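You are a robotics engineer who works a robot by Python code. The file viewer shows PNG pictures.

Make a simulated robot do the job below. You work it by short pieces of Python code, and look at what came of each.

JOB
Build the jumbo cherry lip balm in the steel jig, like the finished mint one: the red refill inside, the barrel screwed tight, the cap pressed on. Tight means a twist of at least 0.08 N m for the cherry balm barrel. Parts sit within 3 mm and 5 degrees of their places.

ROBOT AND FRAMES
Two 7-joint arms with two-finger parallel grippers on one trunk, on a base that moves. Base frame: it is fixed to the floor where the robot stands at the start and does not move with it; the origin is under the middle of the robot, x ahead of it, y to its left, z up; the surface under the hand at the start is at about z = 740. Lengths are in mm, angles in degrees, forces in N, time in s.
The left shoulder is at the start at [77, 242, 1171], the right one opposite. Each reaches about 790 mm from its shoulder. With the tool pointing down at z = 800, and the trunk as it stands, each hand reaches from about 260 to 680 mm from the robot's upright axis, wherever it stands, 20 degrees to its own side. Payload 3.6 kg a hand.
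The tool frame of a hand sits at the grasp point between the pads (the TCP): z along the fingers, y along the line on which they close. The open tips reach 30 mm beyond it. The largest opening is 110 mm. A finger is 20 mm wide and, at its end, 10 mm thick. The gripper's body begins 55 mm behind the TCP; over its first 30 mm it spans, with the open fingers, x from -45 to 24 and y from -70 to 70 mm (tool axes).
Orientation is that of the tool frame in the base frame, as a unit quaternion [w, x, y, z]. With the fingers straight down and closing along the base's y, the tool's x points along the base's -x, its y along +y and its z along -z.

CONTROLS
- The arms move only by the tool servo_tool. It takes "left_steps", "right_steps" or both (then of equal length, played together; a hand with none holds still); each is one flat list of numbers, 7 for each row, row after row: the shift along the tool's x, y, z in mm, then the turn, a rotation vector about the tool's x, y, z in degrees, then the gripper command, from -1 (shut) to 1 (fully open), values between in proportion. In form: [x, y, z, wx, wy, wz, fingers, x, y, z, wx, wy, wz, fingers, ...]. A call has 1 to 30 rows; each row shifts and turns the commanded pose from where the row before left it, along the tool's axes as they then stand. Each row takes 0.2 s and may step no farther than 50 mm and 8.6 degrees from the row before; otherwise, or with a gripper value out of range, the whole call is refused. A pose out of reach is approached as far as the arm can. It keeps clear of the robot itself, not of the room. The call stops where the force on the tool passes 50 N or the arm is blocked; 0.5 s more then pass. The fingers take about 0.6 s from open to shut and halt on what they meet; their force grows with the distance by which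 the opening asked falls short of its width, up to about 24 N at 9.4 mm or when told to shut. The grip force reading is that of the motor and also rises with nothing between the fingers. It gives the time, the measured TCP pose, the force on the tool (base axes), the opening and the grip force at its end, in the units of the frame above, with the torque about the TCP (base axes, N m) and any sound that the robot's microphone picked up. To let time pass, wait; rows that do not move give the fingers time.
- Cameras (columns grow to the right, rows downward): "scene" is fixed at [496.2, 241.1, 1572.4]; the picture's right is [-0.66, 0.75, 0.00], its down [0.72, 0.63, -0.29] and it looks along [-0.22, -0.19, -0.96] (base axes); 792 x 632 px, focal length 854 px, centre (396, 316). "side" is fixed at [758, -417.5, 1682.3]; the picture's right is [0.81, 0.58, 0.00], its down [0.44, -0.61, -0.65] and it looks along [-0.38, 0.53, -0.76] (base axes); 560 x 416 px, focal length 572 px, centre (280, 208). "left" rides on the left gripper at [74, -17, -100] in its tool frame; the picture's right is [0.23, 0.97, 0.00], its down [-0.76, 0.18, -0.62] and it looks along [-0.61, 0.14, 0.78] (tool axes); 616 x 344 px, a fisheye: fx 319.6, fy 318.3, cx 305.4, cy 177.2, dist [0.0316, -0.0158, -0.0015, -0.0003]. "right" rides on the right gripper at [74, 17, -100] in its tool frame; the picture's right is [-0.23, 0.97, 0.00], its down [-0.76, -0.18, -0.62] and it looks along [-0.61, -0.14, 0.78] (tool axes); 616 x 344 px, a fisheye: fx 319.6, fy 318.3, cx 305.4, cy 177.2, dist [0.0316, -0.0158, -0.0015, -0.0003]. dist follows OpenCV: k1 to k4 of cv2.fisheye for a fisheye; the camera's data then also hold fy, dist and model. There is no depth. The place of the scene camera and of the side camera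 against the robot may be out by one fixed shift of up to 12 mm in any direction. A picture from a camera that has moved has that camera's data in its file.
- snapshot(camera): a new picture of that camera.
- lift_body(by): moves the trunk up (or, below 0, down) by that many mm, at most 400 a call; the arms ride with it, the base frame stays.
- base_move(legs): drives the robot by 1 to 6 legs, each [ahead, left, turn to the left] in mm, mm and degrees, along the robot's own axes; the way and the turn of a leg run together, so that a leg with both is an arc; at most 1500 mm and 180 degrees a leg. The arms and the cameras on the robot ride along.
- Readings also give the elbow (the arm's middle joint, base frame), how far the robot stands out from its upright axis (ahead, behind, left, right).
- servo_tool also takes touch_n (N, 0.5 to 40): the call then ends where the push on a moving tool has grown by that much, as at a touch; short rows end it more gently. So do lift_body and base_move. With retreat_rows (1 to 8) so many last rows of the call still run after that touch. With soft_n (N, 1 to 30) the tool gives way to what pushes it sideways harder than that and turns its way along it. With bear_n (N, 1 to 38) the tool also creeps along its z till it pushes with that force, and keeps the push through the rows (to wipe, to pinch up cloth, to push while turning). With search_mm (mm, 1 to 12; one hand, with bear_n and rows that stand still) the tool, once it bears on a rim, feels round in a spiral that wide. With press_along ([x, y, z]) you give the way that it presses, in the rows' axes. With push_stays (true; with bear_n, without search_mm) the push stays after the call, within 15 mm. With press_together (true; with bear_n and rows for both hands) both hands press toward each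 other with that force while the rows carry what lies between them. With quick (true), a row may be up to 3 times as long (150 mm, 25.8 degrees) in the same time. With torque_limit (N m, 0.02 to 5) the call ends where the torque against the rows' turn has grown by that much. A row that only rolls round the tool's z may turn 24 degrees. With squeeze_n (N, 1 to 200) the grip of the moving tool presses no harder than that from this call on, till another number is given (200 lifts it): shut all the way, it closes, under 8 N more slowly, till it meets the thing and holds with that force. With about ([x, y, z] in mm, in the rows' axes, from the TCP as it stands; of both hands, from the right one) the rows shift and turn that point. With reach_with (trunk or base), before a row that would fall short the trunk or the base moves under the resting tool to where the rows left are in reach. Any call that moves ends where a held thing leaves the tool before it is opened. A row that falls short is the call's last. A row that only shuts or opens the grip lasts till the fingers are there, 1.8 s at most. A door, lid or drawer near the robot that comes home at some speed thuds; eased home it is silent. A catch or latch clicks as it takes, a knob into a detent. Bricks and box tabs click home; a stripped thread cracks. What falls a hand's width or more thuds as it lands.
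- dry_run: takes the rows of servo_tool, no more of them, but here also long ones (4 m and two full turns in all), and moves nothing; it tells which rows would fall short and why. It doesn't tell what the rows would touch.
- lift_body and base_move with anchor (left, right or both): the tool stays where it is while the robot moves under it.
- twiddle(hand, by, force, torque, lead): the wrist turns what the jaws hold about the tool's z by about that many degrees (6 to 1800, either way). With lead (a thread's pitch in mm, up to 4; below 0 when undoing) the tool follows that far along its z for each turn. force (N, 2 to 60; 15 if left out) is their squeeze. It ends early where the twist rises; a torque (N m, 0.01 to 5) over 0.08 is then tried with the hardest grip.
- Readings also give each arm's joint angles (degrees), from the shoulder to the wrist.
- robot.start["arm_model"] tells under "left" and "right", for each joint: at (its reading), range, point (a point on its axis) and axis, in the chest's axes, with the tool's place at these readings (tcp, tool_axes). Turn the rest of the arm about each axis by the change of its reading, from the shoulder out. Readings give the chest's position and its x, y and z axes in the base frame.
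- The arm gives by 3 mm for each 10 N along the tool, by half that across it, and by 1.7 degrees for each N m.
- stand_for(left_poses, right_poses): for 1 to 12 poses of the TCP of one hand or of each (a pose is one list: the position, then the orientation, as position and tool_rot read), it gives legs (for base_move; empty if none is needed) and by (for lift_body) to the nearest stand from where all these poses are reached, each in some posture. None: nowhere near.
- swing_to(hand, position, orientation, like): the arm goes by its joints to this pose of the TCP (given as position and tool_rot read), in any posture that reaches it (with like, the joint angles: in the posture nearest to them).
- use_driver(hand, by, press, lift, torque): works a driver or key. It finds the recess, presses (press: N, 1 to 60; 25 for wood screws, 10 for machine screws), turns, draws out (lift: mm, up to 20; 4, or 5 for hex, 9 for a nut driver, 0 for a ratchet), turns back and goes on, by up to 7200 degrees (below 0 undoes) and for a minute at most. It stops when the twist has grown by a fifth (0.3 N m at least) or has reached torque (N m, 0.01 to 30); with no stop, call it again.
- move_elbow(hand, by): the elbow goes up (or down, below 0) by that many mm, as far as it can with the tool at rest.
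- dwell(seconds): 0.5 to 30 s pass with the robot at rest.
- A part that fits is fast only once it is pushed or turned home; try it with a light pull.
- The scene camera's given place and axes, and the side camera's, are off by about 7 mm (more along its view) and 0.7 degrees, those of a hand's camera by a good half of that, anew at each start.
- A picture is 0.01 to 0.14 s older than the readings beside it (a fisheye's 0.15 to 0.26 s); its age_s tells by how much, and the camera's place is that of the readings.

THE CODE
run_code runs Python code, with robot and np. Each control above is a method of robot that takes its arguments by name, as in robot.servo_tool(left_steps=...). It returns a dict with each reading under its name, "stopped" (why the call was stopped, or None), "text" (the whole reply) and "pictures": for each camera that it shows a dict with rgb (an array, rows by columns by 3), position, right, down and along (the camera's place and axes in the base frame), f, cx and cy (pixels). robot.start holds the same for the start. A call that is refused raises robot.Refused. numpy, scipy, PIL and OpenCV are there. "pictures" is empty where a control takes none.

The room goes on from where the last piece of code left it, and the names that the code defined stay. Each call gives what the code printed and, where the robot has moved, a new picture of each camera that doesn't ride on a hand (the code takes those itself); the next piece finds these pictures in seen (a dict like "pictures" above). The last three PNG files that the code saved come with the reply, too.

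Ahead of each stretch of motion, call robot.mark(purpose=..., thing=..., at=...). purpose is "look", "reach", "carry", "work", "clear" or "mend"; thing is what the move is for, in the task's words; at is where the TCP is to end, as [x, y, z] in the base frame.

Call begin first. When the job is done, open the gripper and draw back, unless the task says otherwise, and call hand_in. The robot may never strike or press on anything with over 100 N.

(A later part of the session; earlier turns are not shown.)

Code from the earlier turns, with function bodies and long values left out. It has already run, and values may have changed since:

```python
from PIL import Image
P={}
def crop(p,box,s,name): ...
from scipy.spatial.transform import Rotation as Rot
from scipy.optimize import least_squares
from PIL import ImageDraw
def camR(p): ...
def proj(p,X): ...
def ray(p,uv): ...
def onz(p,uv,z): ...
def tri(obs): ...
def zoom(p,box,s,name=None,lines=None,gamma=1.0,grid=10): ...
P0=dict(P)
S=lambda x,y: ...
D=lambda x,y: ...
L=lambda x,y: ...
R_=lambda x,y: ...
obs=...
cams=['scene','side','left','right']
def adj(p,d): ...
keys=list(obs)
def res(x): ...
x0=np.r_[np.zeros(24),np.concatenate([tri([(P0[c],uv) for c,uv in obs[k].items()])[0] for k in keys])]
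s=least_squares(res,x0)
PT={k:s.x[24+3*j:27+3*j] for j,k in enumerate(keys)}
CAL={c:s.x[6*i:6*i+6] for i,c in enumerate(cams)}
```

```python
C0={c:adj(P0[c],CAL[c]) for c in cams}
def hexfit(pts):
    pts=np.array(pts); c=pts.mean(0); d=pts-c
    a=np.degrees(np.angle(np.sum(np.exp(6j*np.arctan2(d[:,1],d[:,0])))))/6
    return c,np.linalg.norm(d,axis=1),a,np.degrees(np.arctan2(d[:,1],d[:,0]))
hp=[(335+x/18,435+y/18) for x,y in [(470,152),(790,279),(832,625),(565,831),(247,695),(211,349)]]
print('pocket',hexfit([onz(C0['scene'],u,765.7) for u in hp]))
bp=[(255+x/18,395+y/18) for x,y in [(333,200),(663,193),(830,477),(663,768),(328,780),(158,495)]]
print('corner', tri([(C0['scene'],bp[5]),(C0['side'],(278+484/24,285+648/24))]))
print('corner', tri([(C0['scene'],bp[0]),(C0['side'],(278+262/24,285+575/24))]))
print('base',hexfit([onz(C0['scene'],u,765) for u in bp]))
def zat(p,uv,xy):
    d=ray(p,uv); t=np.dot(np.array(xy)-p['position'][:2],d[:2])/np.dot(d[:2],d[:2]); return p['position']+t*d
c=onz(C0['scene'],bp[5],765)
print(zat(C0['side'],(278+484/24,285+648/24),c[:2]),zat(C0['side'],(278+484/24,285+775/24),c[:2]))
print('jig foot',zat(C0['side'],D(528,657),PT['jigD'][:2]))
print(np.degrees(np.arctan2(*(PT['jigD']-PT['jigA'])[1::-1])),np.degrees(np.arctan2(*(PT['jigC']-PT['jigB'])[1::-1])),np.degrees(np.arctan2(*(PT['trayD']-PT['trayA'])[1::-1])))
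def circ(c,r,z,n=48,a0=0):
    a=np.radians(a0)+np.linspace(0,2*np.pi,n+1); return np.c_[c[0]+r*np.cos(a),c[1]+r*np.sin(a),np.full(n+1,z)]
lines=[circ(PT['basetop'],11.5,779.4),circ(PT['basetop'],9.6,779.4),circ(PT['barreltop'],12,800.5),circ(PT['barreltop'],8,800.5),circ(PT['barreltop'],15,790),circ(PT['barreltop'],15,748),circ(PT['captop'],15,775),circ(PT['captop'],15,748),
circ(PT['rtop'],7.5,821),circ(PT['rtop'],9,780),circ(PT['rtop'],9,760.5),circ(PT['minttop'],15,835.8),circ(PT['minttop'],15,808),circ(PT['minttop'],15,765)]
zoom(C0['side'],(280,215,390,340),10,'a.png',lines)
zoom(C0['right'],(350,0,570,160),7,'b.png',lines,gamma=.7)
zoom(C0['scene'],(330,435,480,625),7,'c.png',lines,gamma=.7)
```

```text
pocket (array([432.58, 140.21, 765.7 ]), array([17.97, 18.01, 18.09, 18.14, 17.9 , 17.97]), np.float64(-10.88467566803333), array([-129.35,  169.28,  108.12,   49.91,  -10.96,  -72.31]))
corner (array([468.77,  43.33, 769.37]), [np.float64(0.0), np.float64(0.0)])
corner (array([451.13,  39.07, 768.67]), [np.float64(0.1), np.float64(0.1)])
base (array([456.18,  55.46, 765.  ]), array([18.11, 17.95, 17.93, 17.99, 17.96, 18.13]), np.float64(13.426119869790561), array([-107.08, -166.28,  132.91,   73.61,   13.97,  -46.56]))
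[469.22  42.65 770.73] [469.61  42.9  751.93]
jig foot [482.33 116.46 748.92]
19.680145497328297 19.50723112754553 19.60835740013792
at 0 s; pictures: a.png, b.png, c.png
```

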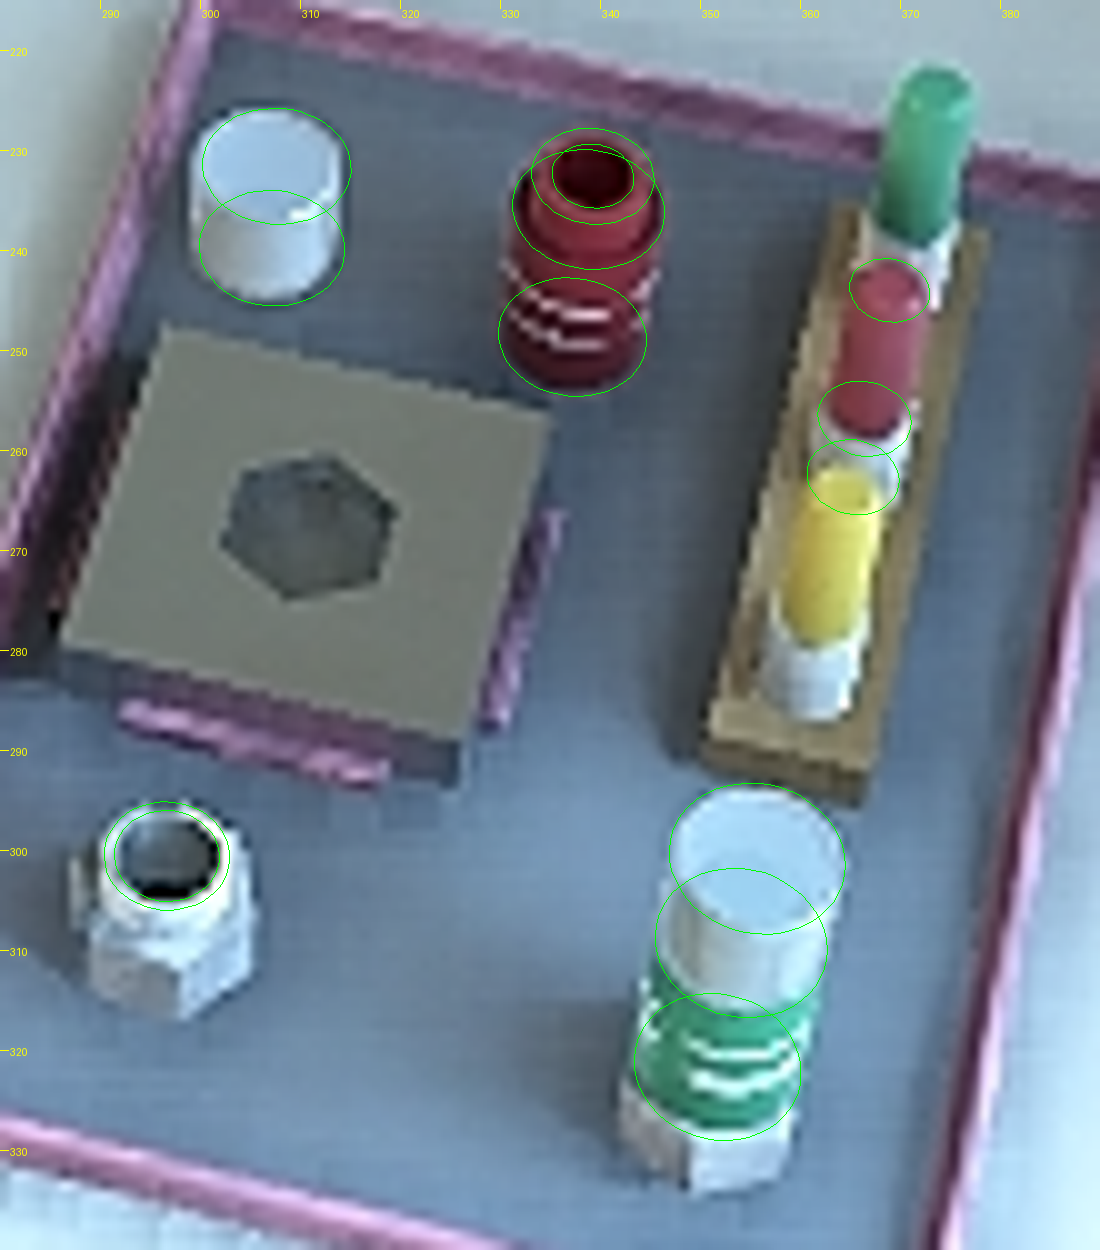

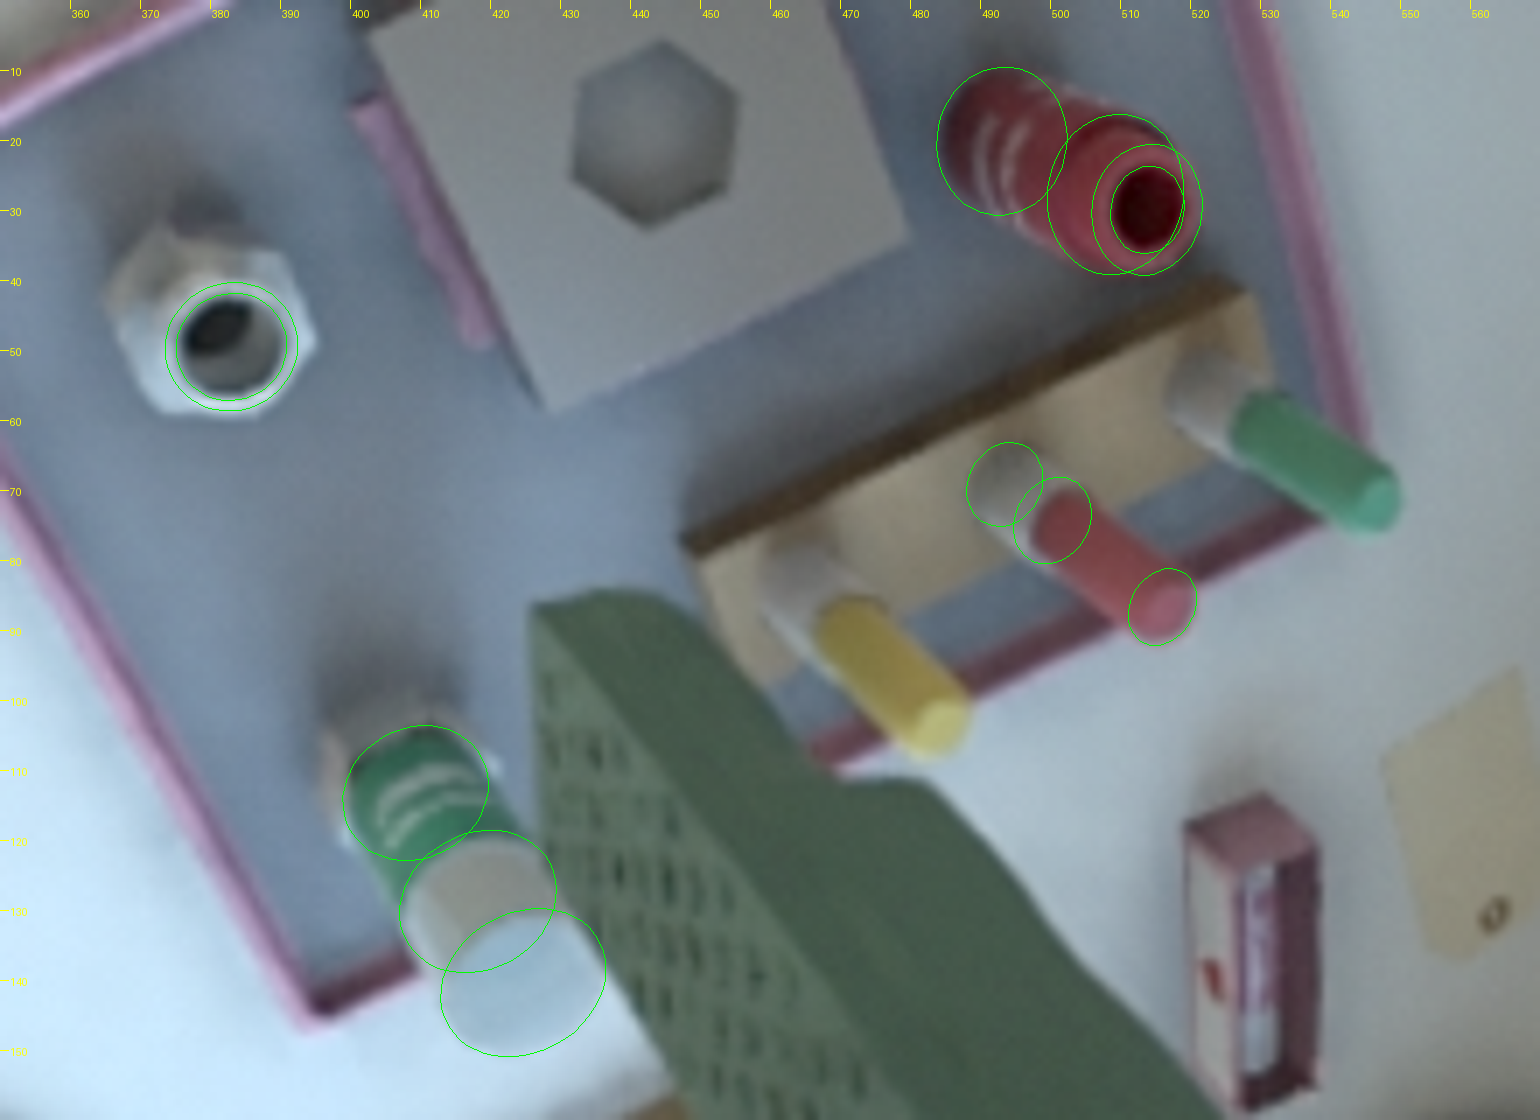

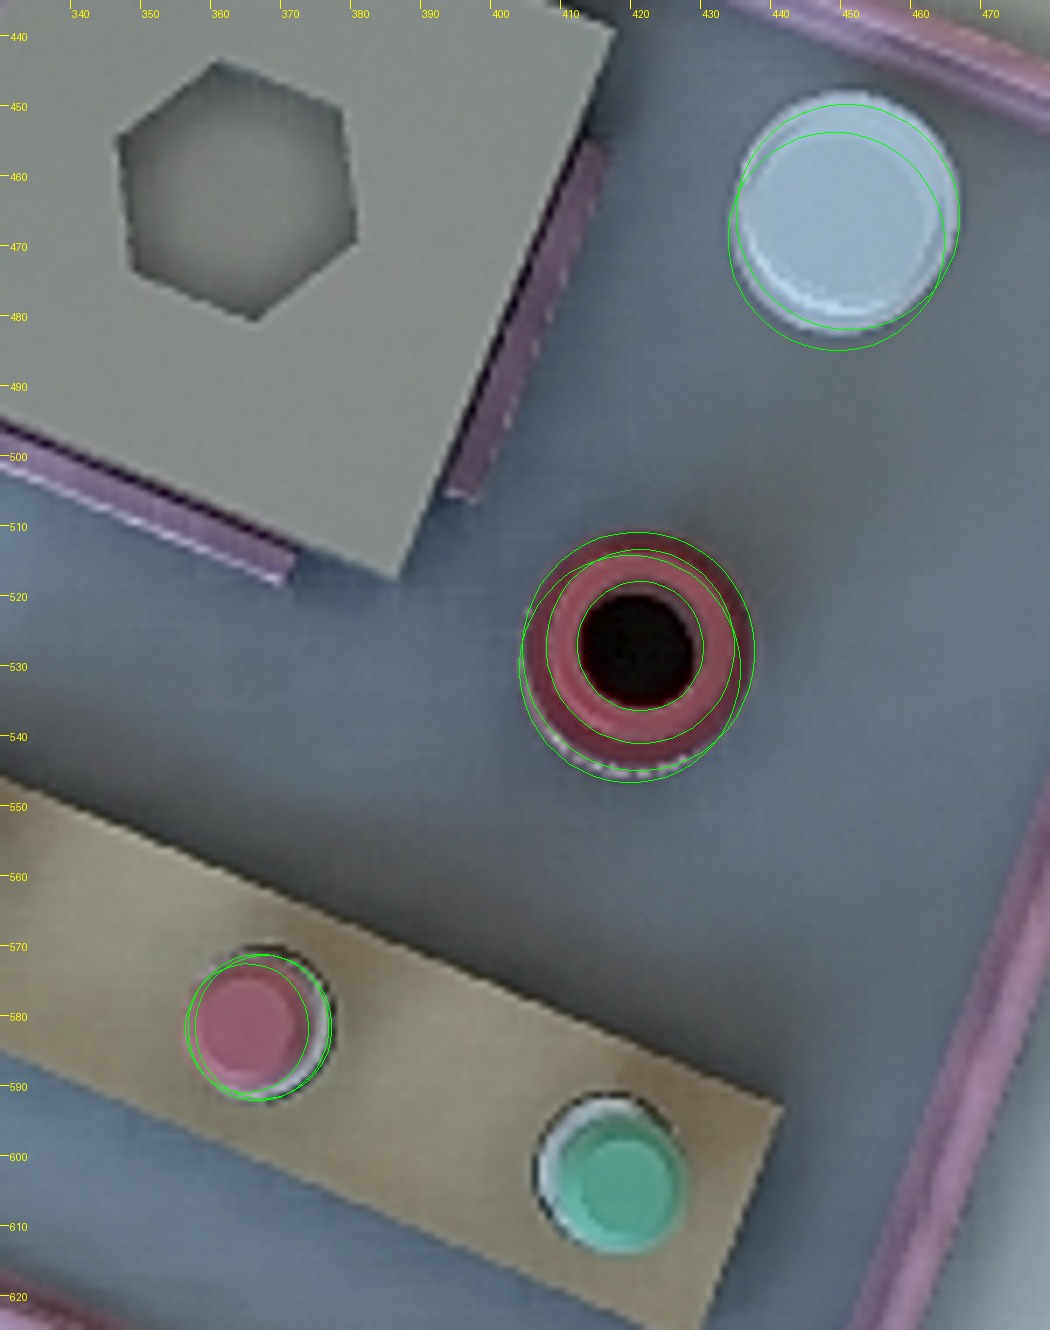

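```python
def stretch(p,box,s):
    a=p['rgb'][box[1]:box[3],box[0]:box[2]].astype(float); lo,hi=np.percentile(a,[25,99.8]); a=np.clip((a-lo)/(hi-lo),0,1)*255
    im=Image.fromarray(a.astype(np.uint8)); return im.resize((im.width*s,im.height*s),Image.BICUBIC)
def hcat(ims,name):
    W=sum(i.width for i in ims);H=max(i.height for i in ims);o=Image.new('RGB',(W,H));x=0
    for i in ims:o.paste(i,(x,0));x+=i.width
    o.save(name)
hcat([stretch(P0['scene'],(425,440,475,490),14),stretch(P0['scene'],(192,495,256,548),13)],'a.png')
hcat([stretch(P0['side'],(292,220,322,250),22),stretch(P0['side'],(335,288,372,338),16)],'b.png')
```

```text
at 0 s; pictures: a.png, b.png
```

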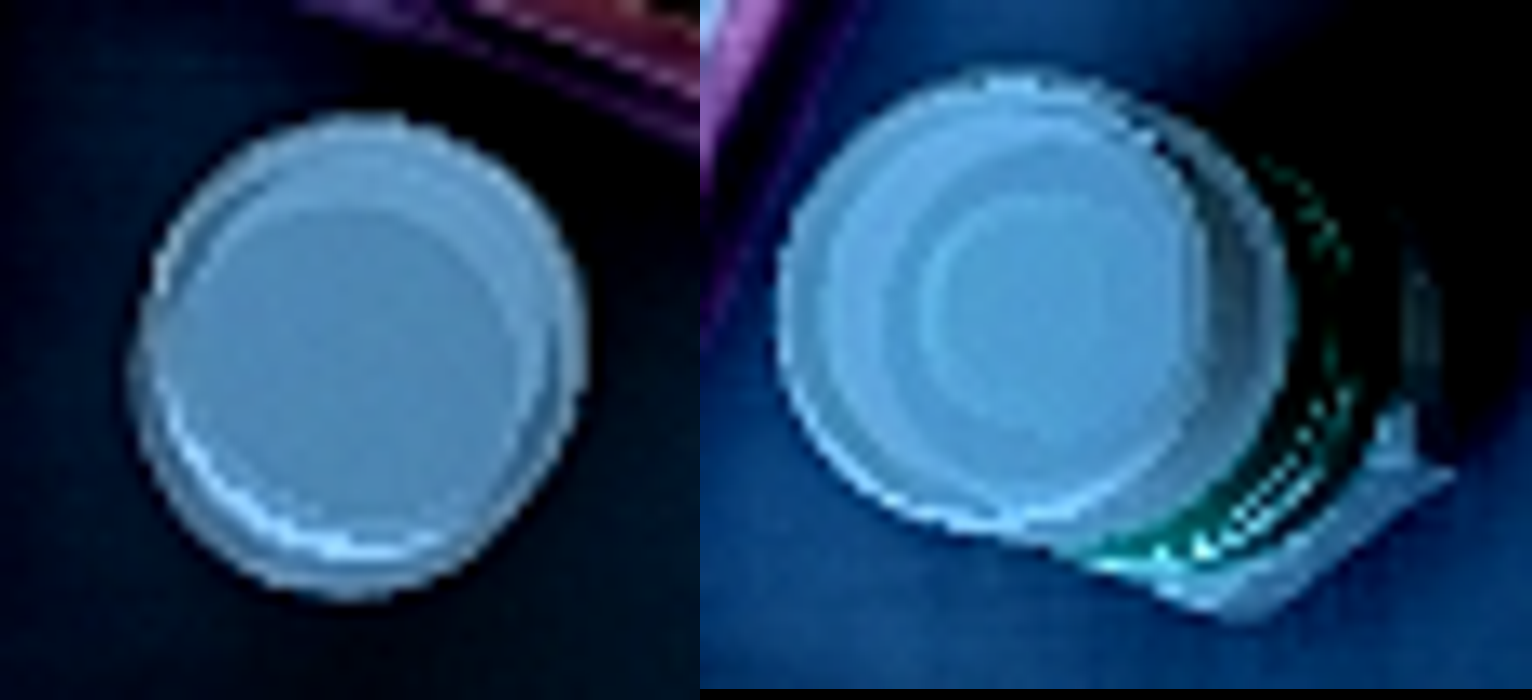

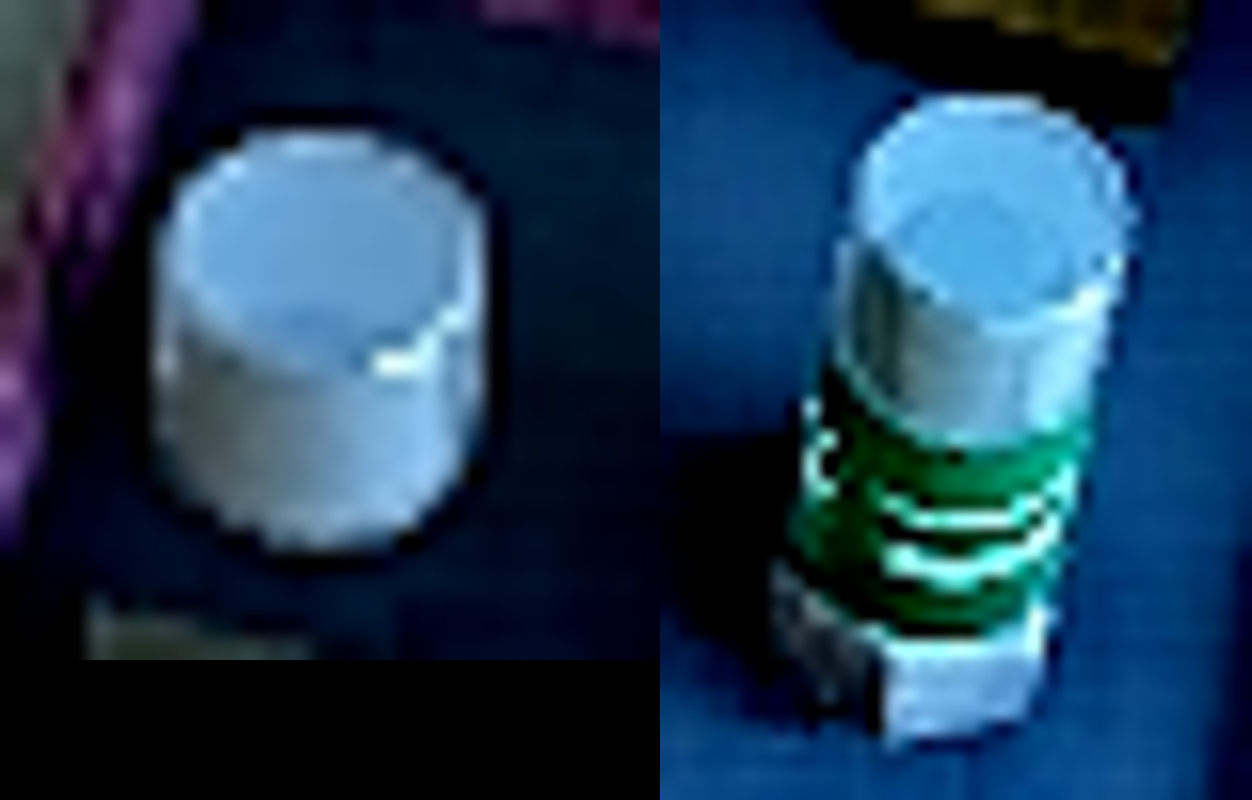

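```python
from scipy.interpolate import PchipInterpolator
from scipy.spatial.transform import Slerp
ST=dict(robot.start)
def q2R(q): return Rot.from_quat([q[1],q[2],q[3],q[0]])
def Rdown(yaw): return Rot.from_euler('z',yaw,degrees=True)*Rot.from_euler('y',180,degrees=True)
def pose(h): return np.array(ST[h+'_position'],float),q2R(ST[h+'_tool_rot'])
def yawof(R):
    y=R.as_matrix()[:,1]; return np.degrees(np.arctan2(-y[0],y[1]))
def G(w): return float(np.clip(w/55-1,-1,1))
GR={'left':1.0,'right':1.0}
def show(r,hs=('left','right')):
    for k,v in r.items():
        if k not in('pictures',): ST[k]=v
    print('t',r.get('clock'),'stopped',r['stopped'],{k:v for k,v in r.items() if k not in robot.start and k!='text'})
    for h in hs:
        if h+'_position' in r:
            p,R=pose(h); print(h,p,'yaw %.1f'%yawof(R),'z',np.degrees(R.as_matrix()[:2,2]),'F',r[h+'_force'],'T',r[h+'_ft_torque'],'w',r[h+'_grip_width'],r[h+'_grasp_force'],'q',r[h+'_joint angles'])
def plan(h,wps,yaw,g=None,n=None,v=32,gspan=(0,.7),yspan=(0,1),p0=None,R0=None,blend=15):
    """rounded polyline through wps, eased in and out; yaw is turned and the fingers set on the way"""
    if p0 is None: p0,R0=pose(h)
    pts=[np.array(p0,float)]+[np.array(w,float) for w in wps]
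    dense=[pts[0]]
    for i in range(1,len(pts)-1):
        a,b,c=pts[i-1:i+2]; la,lc=np.linalg.norm(a-b),np.linalg.norm(c-b)
        A=b+(a-b)/la*min(blend,la*.5); Cc=b+(c-b)/lc*min(blend,lc*.5)
        dense+=[(1-t)**2*A+2*t*(1-t)*b+t*t*Cc for t in np.linspace(0,1,12)]
    dense.append(pts[-1]); dense=np.array(dense)
    sl=np.r_[0,np.cumsum(np.linalg.norm(np.diff(dense,axis=0),axis=1)+1e-9)]
    R1=Rdown(yaw) if np.isscalar(yaw) else yaw
    ang=np.degrees((R0.inv()*R1).magnitude())
    if n is None: n=int(max(2,np.ceil(sl[-1]*1.5/v),np.ceil(ang*1.5/8/(yspan[1]-yspan[0]))))
    sp=Slerp([0,1],Rot.concatenate([R0,R1])); g0=GR[h]; g1=g0 if g is None else g
    rows=[];p,R=pts[0],R0
    for i in range(1,n+1):
        t=i/n; u=3*t*t-2*t**3
        q=np.array([np.interp(u*sl[-1],sl,dense[:,k]) for k in range(3)]); Q=sp(float(np.clip((u-yspan[0])/(yspan[1]-yspan[0]),0,1)))
        gg=g0+(g1-g0)*np.clip((t-gspan[0])/(gspan[1]-gspan[0]),0,1)
        rows.append(list(R.inv().apply(q-p))+list(np.degrees((R.inv()*Q).as_rotvec()))+[gg]); p,R=q,Q
    return np.array(rows)
def flat(r): return [float(x) for x in np.asarray(r).ravel()]
def run(left=None,right=None,**kw):
    a={};hs=[]
    for h,r in(('left',left),('right',right)):
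        if r is not None: a[h+'_steps']=flat(r); hs.append(h)
    out=robot.servo_tool(**a,**kw)
    for h in hs: GR[h]=a[h+'_steps'][-1]
    show(out,hs); return out
SH={}
def snap(c,name):
    r=robot.snapshot(camera=c); p=dict(r['pictures'][c]); p['cam']=c
    if c in GR: p['tcp'],p['R']=pose(c); p['w']=ST[c+'_grip_width']
    SH[name]=p; return p
for c in cams:
    SH[c+'0']=dict(P0[c],cam=c)
    if c in GR: SH[c+'0']['tcp'],SH[c+'0']['R']=pose(c); SH[c+'0']['w']=110
r=plan('right',[[456,56,880],[456,56,792]],13.4,G(56))
print(robot.dry_run(right_steps=flat(r))['text'])
r=plan('right',[[456,56,800],[432,140,795]],-10.4,G(56))
print(robot.dry_run(right_steps=flat(r))['text'])
for y in (-60,0,60):
    r=plan('left',[[511,216,820],[432,140,820],[381,205,785]],y,G(56))
    print(robot.dry_run(left_steps=flat(r))['text'])
# fingers in the hand cameras
def finger_lines(p):
    Ls=[]
    for s in(-1,1):
        y=s*p['w']/2
        Ls.append(p['tcp']+p['R'].apply([[10,y,-30],[10,y,30],[-10,y,30],[-10,y,-30]]))
        Ls.append(p['tcp']+p['R'].apply([[10,y,30],[10,y+10*s,30]]))
    return Ls
zoom(SH['right0'],(80,60,560,280),3,'a.png',finger_lines(SH['right0']),gamma=.6,grid=20)
zoom(SH['left0'],(50,60,530,280),3,'b.png',finger_lines(SH['left0']),gamma=.6,grid=20)
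```

```text
every row is in reach
every row is in reach
left hand would fall short: row 12, 13, 14, 15, 16 (row 12: joint 1, 2 at its end (1 is at the shoulder); short by 26.0 mm and 3.0 degrees; another posture of the arm reaches the last pose; with reach_with the robot looks for a place from which the rows are in reach)
left hand would fall short: row 12, 13, 15 (row 12: joint 1, 2 at its end (1 is at the shoulder); short by 26.0 mm and 0.0 degrees; another posture of the arm reaches the last pose; with reach_with the robot looks for a place from which the rows are in reach)
left hand would fall short: row 12, 13, 15 (row 12: joint 1, 2 at its end (1 is at the shoulder); short by 26.0 mm and 3.0 degrees; another posture of the arm reaches the last pose; with reach_with the robot looks for a place from which the rows are in reach)
at 0 s; pictures: scene, side, a.png, b.png
```

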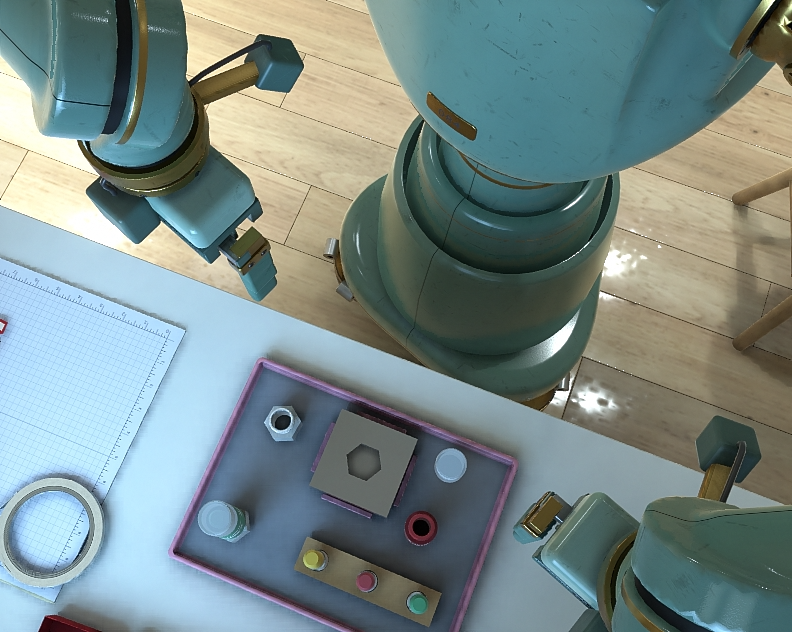

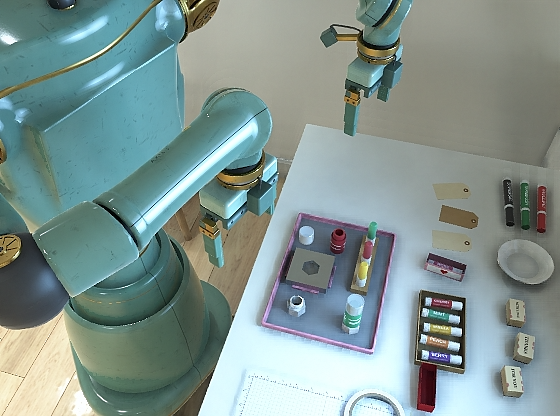

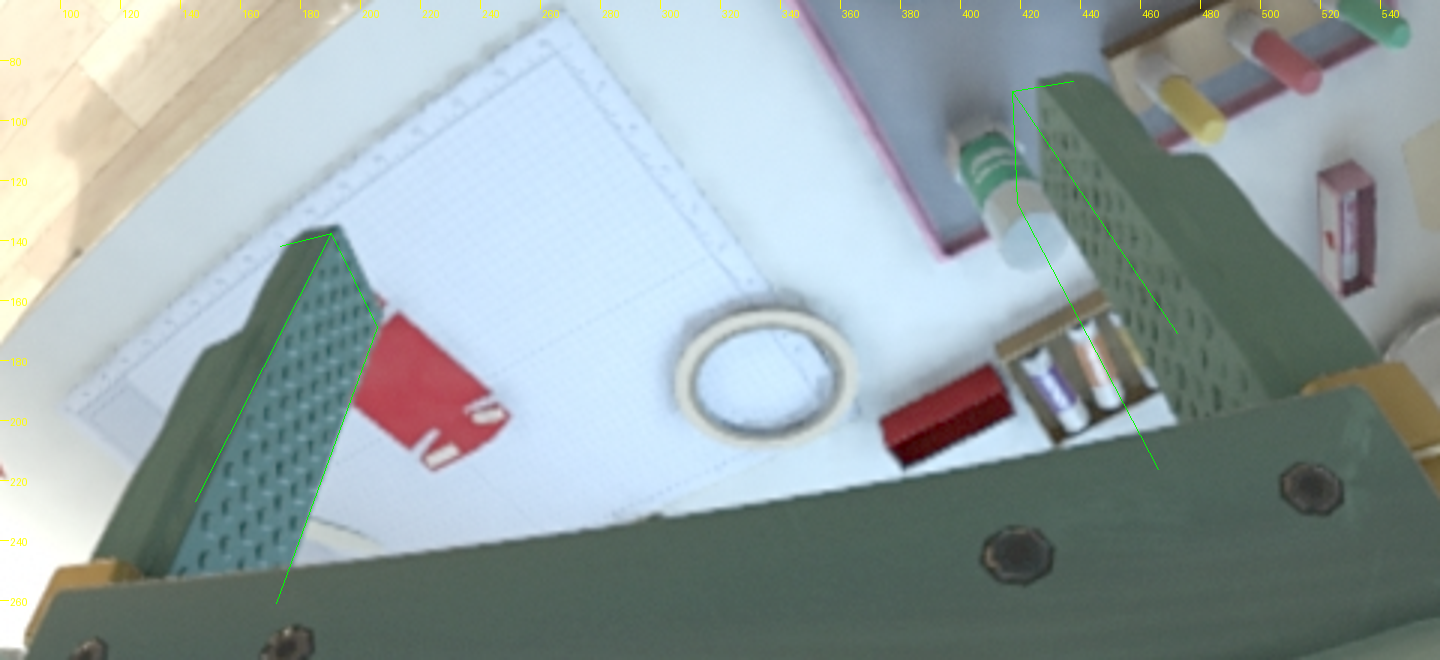

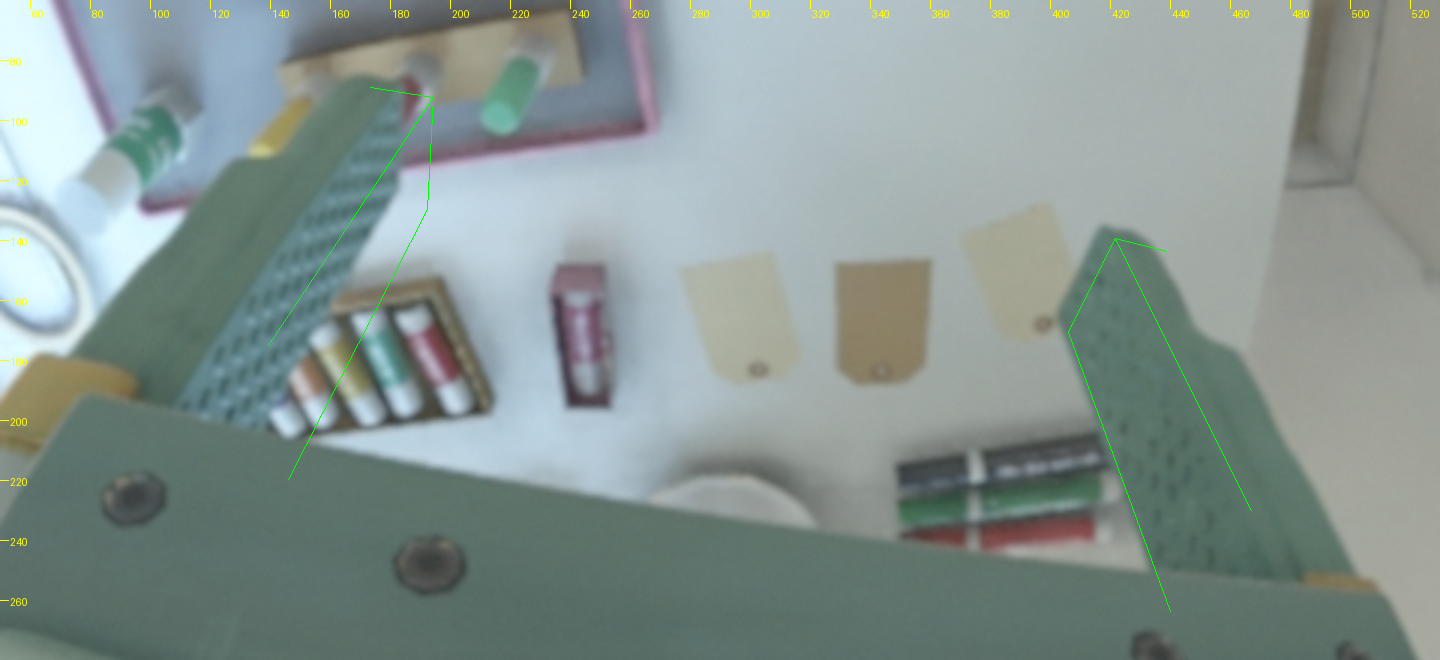

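```python
for tgt in ([511,216,825],[444,222,800],[381,205,785],[432,140,900],[511,216,900]):
  for y in (-10,20,50):
    r=plan('right',[[456,56,820],[432,140,830],tgt],y,G(56),v=45)
    print(tgt,y,robot.dry_run(right_steps=flat(r))['text'])
print(robot.dry_run(right_steps=flat(r)).keys())
```

```text
[511, 216, 825] -10 right hand would fall short: row 12, 13, 14, 15 (row 12: joint 2 at its end (1 is at the shoulder); short by 27.0 mm and 1.0 degrees; no clear posture reaches the last pose from here; it does with the base 71.0 mm ahead and 71.0 to the left; with reach_with the robot looks for a place from which the rows are in reach)
[511, 216, 825] 20 right hand would fall short: row 12, 13, 14, 15 (row 12: joint 2 at its end (1 is at the shoulder); short by 27.0 mm and 1.0 degrees; no clear posture reaches the last pose from here; it does with the base 71.0 mm ahead and 71.0 to the left; with reach_with the robot looks for a place from which the rows are in reach)
[511, 216, 825] 50 right hand would fall short: row 12, 13, 14, 15 (row 12: joint 2, 7 at its end (1 is at the shoulder); short by 33.0 mm and 4.0 degrees; no clear posture reaches the last pose from here; it does with the base 71.0 mm ahead and 71.0 to the left; with reach_with the robot looks for a place from which the rows are in reach)
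[444, 222, 800] -10 right hand would fall short: row 12, 13, 14 (row 12: joint 2 at its end (1 is at the shoulder); short by 26.0 mm and 1.0 degrees; no clear posture reaches the last pose from here; it does with the base 71.0 mm ahead and 71.0 to the left; it does with the tool turned by [30.0, -5.0, 0.0] degrees about the base axes; with reach_with the robot looks for a place from which the rows are in reach)
[444, 222, 800] 20 right hand would fall short: row 12, 13, 14 (row 12: joint 2 at its end (1 is at the shoulder); short by 26.0 mm and 1.0 degrees; no clear posture reaches the last pose from here; it does with the base 71.0 mm ahead and 71.0 to the left; it does with the tool turned by [27.0, -13.0, 0.0] degrees about the base axes; with reach_with the robot looks for a place from which the rows are in reach)
[444, 222, 800] 50 right hand would fall short: row 11, 12, 13, 14 (row 11: joint 2, 7 at its end (1 is at the shoulder); short by 7.0 mm and 1.0 degrees; no clear posture reaches the last pose from here; it does with the base 71.0 mm ahead and 71.0 to the left; it does with the tool turned by [23.0, -19.0, 0.0] degrees about the base axes; with reach_with the robot looks for a place from which the rows are in reach)
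[381, 205, 785] -10 right hand would fall short: row 13, 14, 15 (row 13: joint 2 at its end (1 is at the shoulder); short by 9.0 mm and 0.0 degrees; no clear posture reaches the last pose from here; it does with the base 71.0 mm ahead and 71.0 to the left; it does with the tool turned by [15.0, -3.0, 0.0] degrees about the base axes; with reach_with the robot looks for a place from which the rows are in reach)
[381, 205, 785] 20 right hand would fall short: row 13, 14, 15 (row 13: joint 2 at its end (1 is at the shoulder); short by 8.0 mm and 0.0 degrees; no clear posture reaches the last pose from here; it does with the base 71.0 mm ahead and 71.0 to the left; it does with the tool turned by [14.0, 5.0, 0.0] degrees about the base axes; with reach_with the robot looks for a place from which the rows are in reach)
[381, 205, 785] 50 right hand would fall short: row 13, 14 (row 13: joint 2, 7 at its end (1 is at the shoulder); short by 11.0 mm and 1.0 degrees; no clear posture reaches the last pose from here; it does with the base 71.0 mm ahead and 71.0 to the left; it does with the tool turned by [15.0, 1.0, 0.0] degrees about the base axes; with reach_with the robot looks for a place from which the rows are in reach)
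[432, 140, 900] -10 every row is in reach
[432, 140, 900] 20 every row is in reach
[432, 140, 900] 50 every row is in reach
[511, 216, 900] -10 right hand would fall short: row 12, 13, 14, 15, 16 (row 12: joint 2 at its end (1 is at the shoulder); short by 8.0 mm and 0.0 degrees; no clear posture reaches the last pose from here; it does with the base 71.0 mm ahead and 71.0 to the left; it does with the tool turned by [17.0, -25.0, 0.0] degrees about the base axes; with reach_with the robot looks for a place from which the rows are in reach)
[511, 216, 900] 20 right hand would fall short: row 12, 13, 14, 15, 16 (row 12: joint 2 at its end (1 is at the shoulder); short by 8.0 mm and 0.0 degrees; no clear posture reaches the last pose from here; it does with the base 71.0 mm ahead and 71.0 to the left; it does with the tool turned by [27.0, -13.0, 0.0] degrees about the base axes; with reach_with the robot looks for a place from which the rows are in reach)
[511, 216, 900] 50 right hand would fall short: row 12, 13, 14, 15, 16 (row 12: joint 2, 7 at its end (1 is at the shoulder); short by 16.0 mm and 2.0 degrees; no clear posture reaches the last pose from here; it does with the base 71.0 mm ahead and 71.0 to the left; it does with the tool turned by [23.0, -19.0, 0.0] degrees about the base axes; with reach_with the robot looks for a place from which the rows are in reach)
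dict_keys(['stopped', 'text', 'right hand would fall short', 'pictures'])
at 0 s; pictures: scene, side
```

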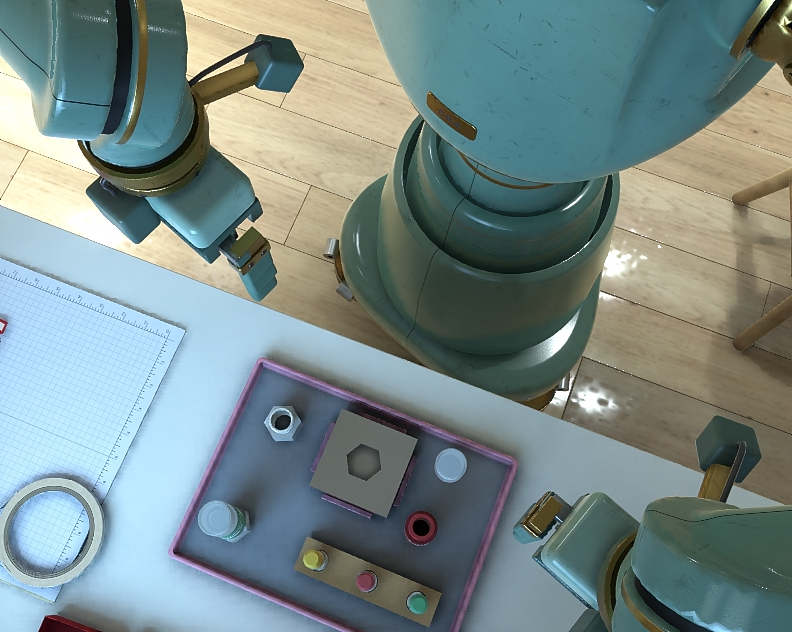

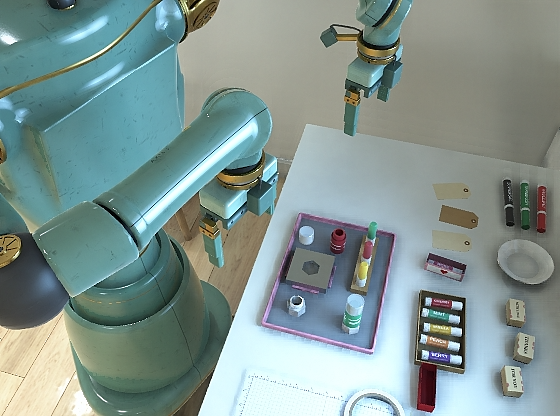

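```python
AM=robot.start['arm_model']
def fk(h,q,full=False):
    m=AM[h]; Rm=np.eye(3); t=np.zeros(3); pts=[]
    for i in range(7):
        a=np.array(m['axis'][i]);a/=np.linalg.norm(a);p=np.array(m['point'][i]); pts.append(Rm@p+t)
        Ri=Rot.from_rotvec(a*np.radians(q[i]-m['at'][i])).as_matrix()
        t=Rm@(p-Ri@p)+t; Rm=Rm@Ri
    Cx=np.array(ST['chest axes']).T; cp=np.array(ST['chest position'])
    X=cp+Cx@(Rm@np.array(m['tcp'])+t); RR=Rot.from_matrix(Cx@Rm@np.array(m['tool_axes']).T)
    return (X,RR,[cp+Cx@p for p in pts]) if full else (X,RR)
print(fk('left',ST['left_joint angles'])[0])
def ik(h,X,R,q0,wm=0.02):
    rg=np.array(AM[h]['range'])
    def f(q):
        x,r=fk(h,q); return np.r_[x-X,np.degrees((R.inv()*r).as_rotvec())*3,wm*(q-q0)]
    s=least_squares(f,np.clip(q0,rg[:,0]+1,rg[:,1]-1),bounds=(rg[:,0],rg[:,1])); return s.x,np.linalg.norm(s.fun[:6])
rng=np.random.default_rng(0); rg=np.array(AM['left']['range']); out=[]
for i in range(50):
    q,e=ik('left',np.array([432,140,825]),Rdown(0),rng.uniform(rg[:,0],rg[:,1]),.005)
    if e<1: out.append((np.min(np.minimum(q-rg[:,0],rg[:,1]-q)),q))
for m,q in sorted(out,key=lambda a:-a[0]): print(round(m),q.round(),fk('left',q,True)[2][3].round())
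for X in ([511,216,880],[511,216,825],[432,140,825]):
    print(ik('left',np.array(X),Rdown(0),np.array(ST['left_joint angles'])))
print(robot.stand_for(left_poses=[[511,216,825,0,0,1,0],[432,140,825,0,0,1,0],[381,205,785,0,0,1,0]])['text'])
```

```text
[ 411.52  337.9  1030.58]
36 [  89.   35. -108.  108.   99.  -84.  101.] [ 344.  396. 1117.]
36 [  75.   37.  -89.  108.   98. -100.  103.] [ 321.  404. 1061.]
36 [ 75.  37. -90. 108.  98. -99. 103.] [ 322.  404. 1064.]
36 [ 76.  37. -91. 108.  98. -99. 103.] [ 323.  404. 1065.]
36 [  56.   33.  -66.  108.   97. -121.  106.] [287. 390. 992.]
29 [  98.   32. -118.  108.  100.  -74.  100.] [ 355.  384. 1150.]
28 [  82.   36.  -99.  108. -136.   92. -132.] [ 333.  402. 1090.]
14 [ 109.   25. -133.  108. -109.   59. -115.] [ 368.  354. 1200.]
11 [  66.   36.  -79.  108. -153.  109. -146.] [ 307.  401. 1030.]
7 [ 114.   20. -140.  108. -102.   50. -112.] [ 373.  330. 1225.]
5 [  35.   17.  -36.  108.  101. -159.  114.] [228. 316. 907.]
0 [ 118.   15. -147.  108.  -94.   42. -111.] [ 375.  305. 1246.]
0 [  33.   15.  -33.  108.  103. -164.  116.] [223. 306. 902.]
0 [ 33.  15. -33. 108. 134. 164. 147.] [223. 306. 902.]
0 [ 118.   15. -147.  108.  107.  -42.   91.] [ 375.  305. 1246.]
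(array([-64.86, 147.  ,  47.02,  95.63, 120.08, -65.13,  71.35]), np.float64(0.015077974862877788))
(array([-66.  , 147.  ,  39.26,  97.63, 111.95, -49.38,  68.58]), np.float64(22.644988742453613))
(array([-66.  , 147.  ,  43.02, 115.3 ,  96.47, -49.36,  92.82]), np.float64(38.01776379793597))
legs: []
by: 0.0
at 0 s; pictures: scene, side
```

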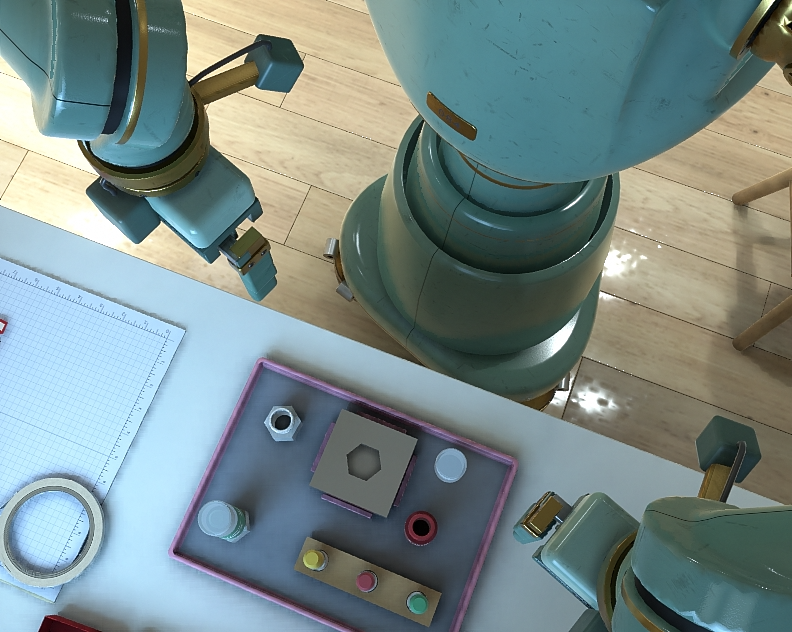

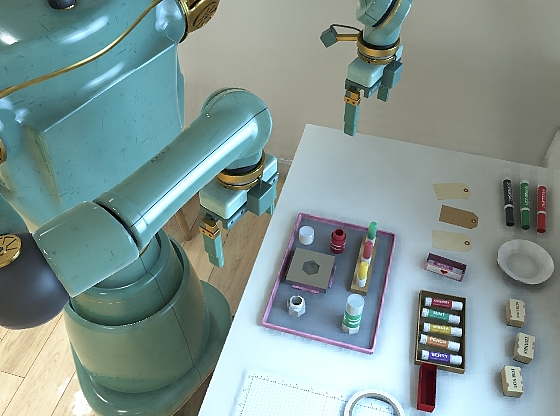

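```python
robot.mark(purpose='reach',thing='hex base of the cherry lip balm',at=[456,56,792])
r=run(right=plan('right',[[456,56,900],[456,56,835]],13.4,G(50),blend=50,v=36))
p=snap('right','r1'); snap('scene','s1'); snap('side','d1')
zoom(p,(0,0,616,344),2,'a.png',finger_lines(p)+[circ(PT['basetop'],11.5,779.4)],gamma=.7,grid=20)
print(p['R'].inv().apply(p['position']-p['tcp']), p['R'].inv().apply(camR(p).T))
```

```text
t 2.5 stopped None {"right joints allow a turn about the tool's z of": [330.0, -40.0]}
right [455.7  56.2 835. ] yaw 13.1 z [-0.11 -0.01] F [0.0, 0.7, -0.1] T [0.0, -0.01, 0.0] w 49.7 0.0 q [86.9, 0.2, -101.8, 78.0, -126.5, 90.8, -139.8]
[ 73.75  18.37 -98.25] [[-0.22  0.97  0.  ]
 [-0.76 -0.18 -0.62]
 [-0.61 -0.14  0.78]]
at 3 s; pictures: scene, side, a.png
```

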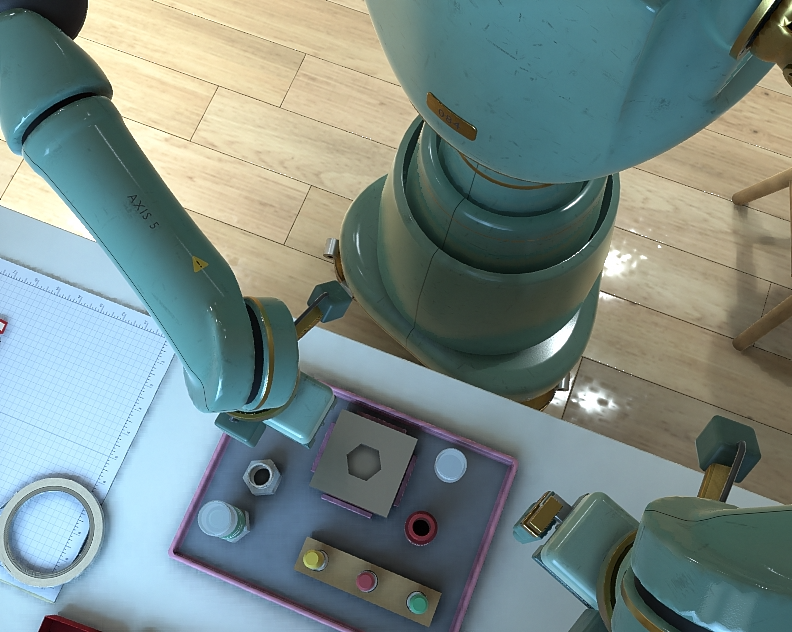

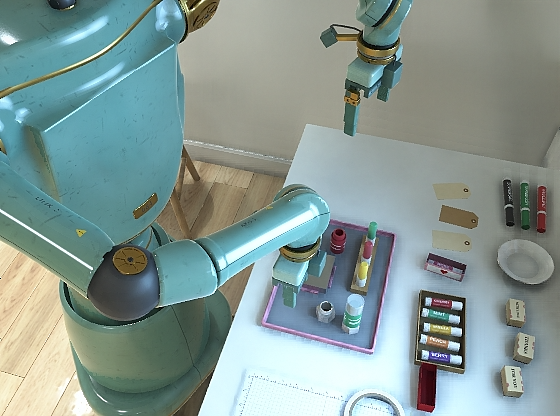

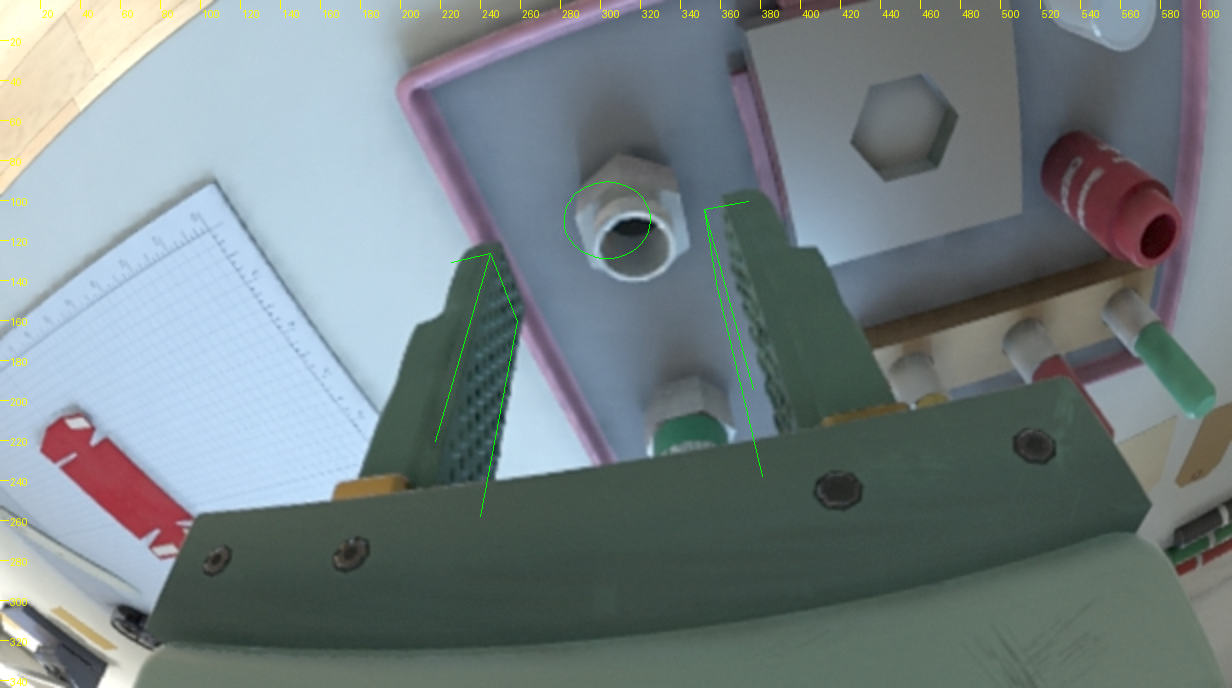

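```python
import time
a=snap('scene','s2'); time.sleep(1.0); b=snap('scene','s3'); p=snap('right','r2'); d=snap('side','d2'); l=snap('left','l2')
hcat([zoom(x,(190,420,310,560),4,grid=20) for x in (SH['s1'],a,b)],'a.png')
zoom(p,(180,0,616,260),3,'b.png',gamma=.7,grid=20)
hcat([zoom(b,(235,450,290,505),14,grid=5),zoom(d,(308,292,345,329),20,grid=5)],'c.png')
print(r['text'])
```

```text
clock: 2.5
left_position: [412.4, 339.7, 1031.1]
left_tool_rot: [0.0, -0.001, 1.0, 0.0]
left_force: [-0.3, -0.2, -0.5]
left_ft_torque: [0.02, -0.05, 0.0]
left_grip_width: 110.0
left_grasp_force: 0.1
left_joint angles: [-18.1, 125.9, 20.6, 120.0, 135.4, -77.5, 61.8]
left_elbow: [187.0, 486.2, 1325.2]
right_position: [455.7, 56.2, 835.0]
right_tool_rot: [-0.001, -0.114, 0.993, 0.0]
right_force: [0.0, 0.7, -0.1]
right_ft_torque: [0.0, -0.01, 0.0]
right_grip_width: 49.7
right_grasp_force: 0.0
right_joint angles: [86.9, 0.2, -101.8, 78.0, -126.5, 90.8, -139.8]
right_elbow: [382.4, -213.3, 1101.2]
right joints allow a turn about the tool's z of: [330.0, -40.0]
trunk travel left (down, up): [-287.0, 476.0]
robot x, y, heading: [-2.7, -1.4, -0.0]
stands out: [515.0, 311.0, 568.0, 299.0]
chest position: [57.9, -0.3, 1174.2]
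chest axes: [[0.9872, 0.0, -0.1596], [0.0, 1.0, -0.0001], [0.1596, 0.0001, 0.9872]]
at 3 s; pictures: a.png, b.png, c.png
```

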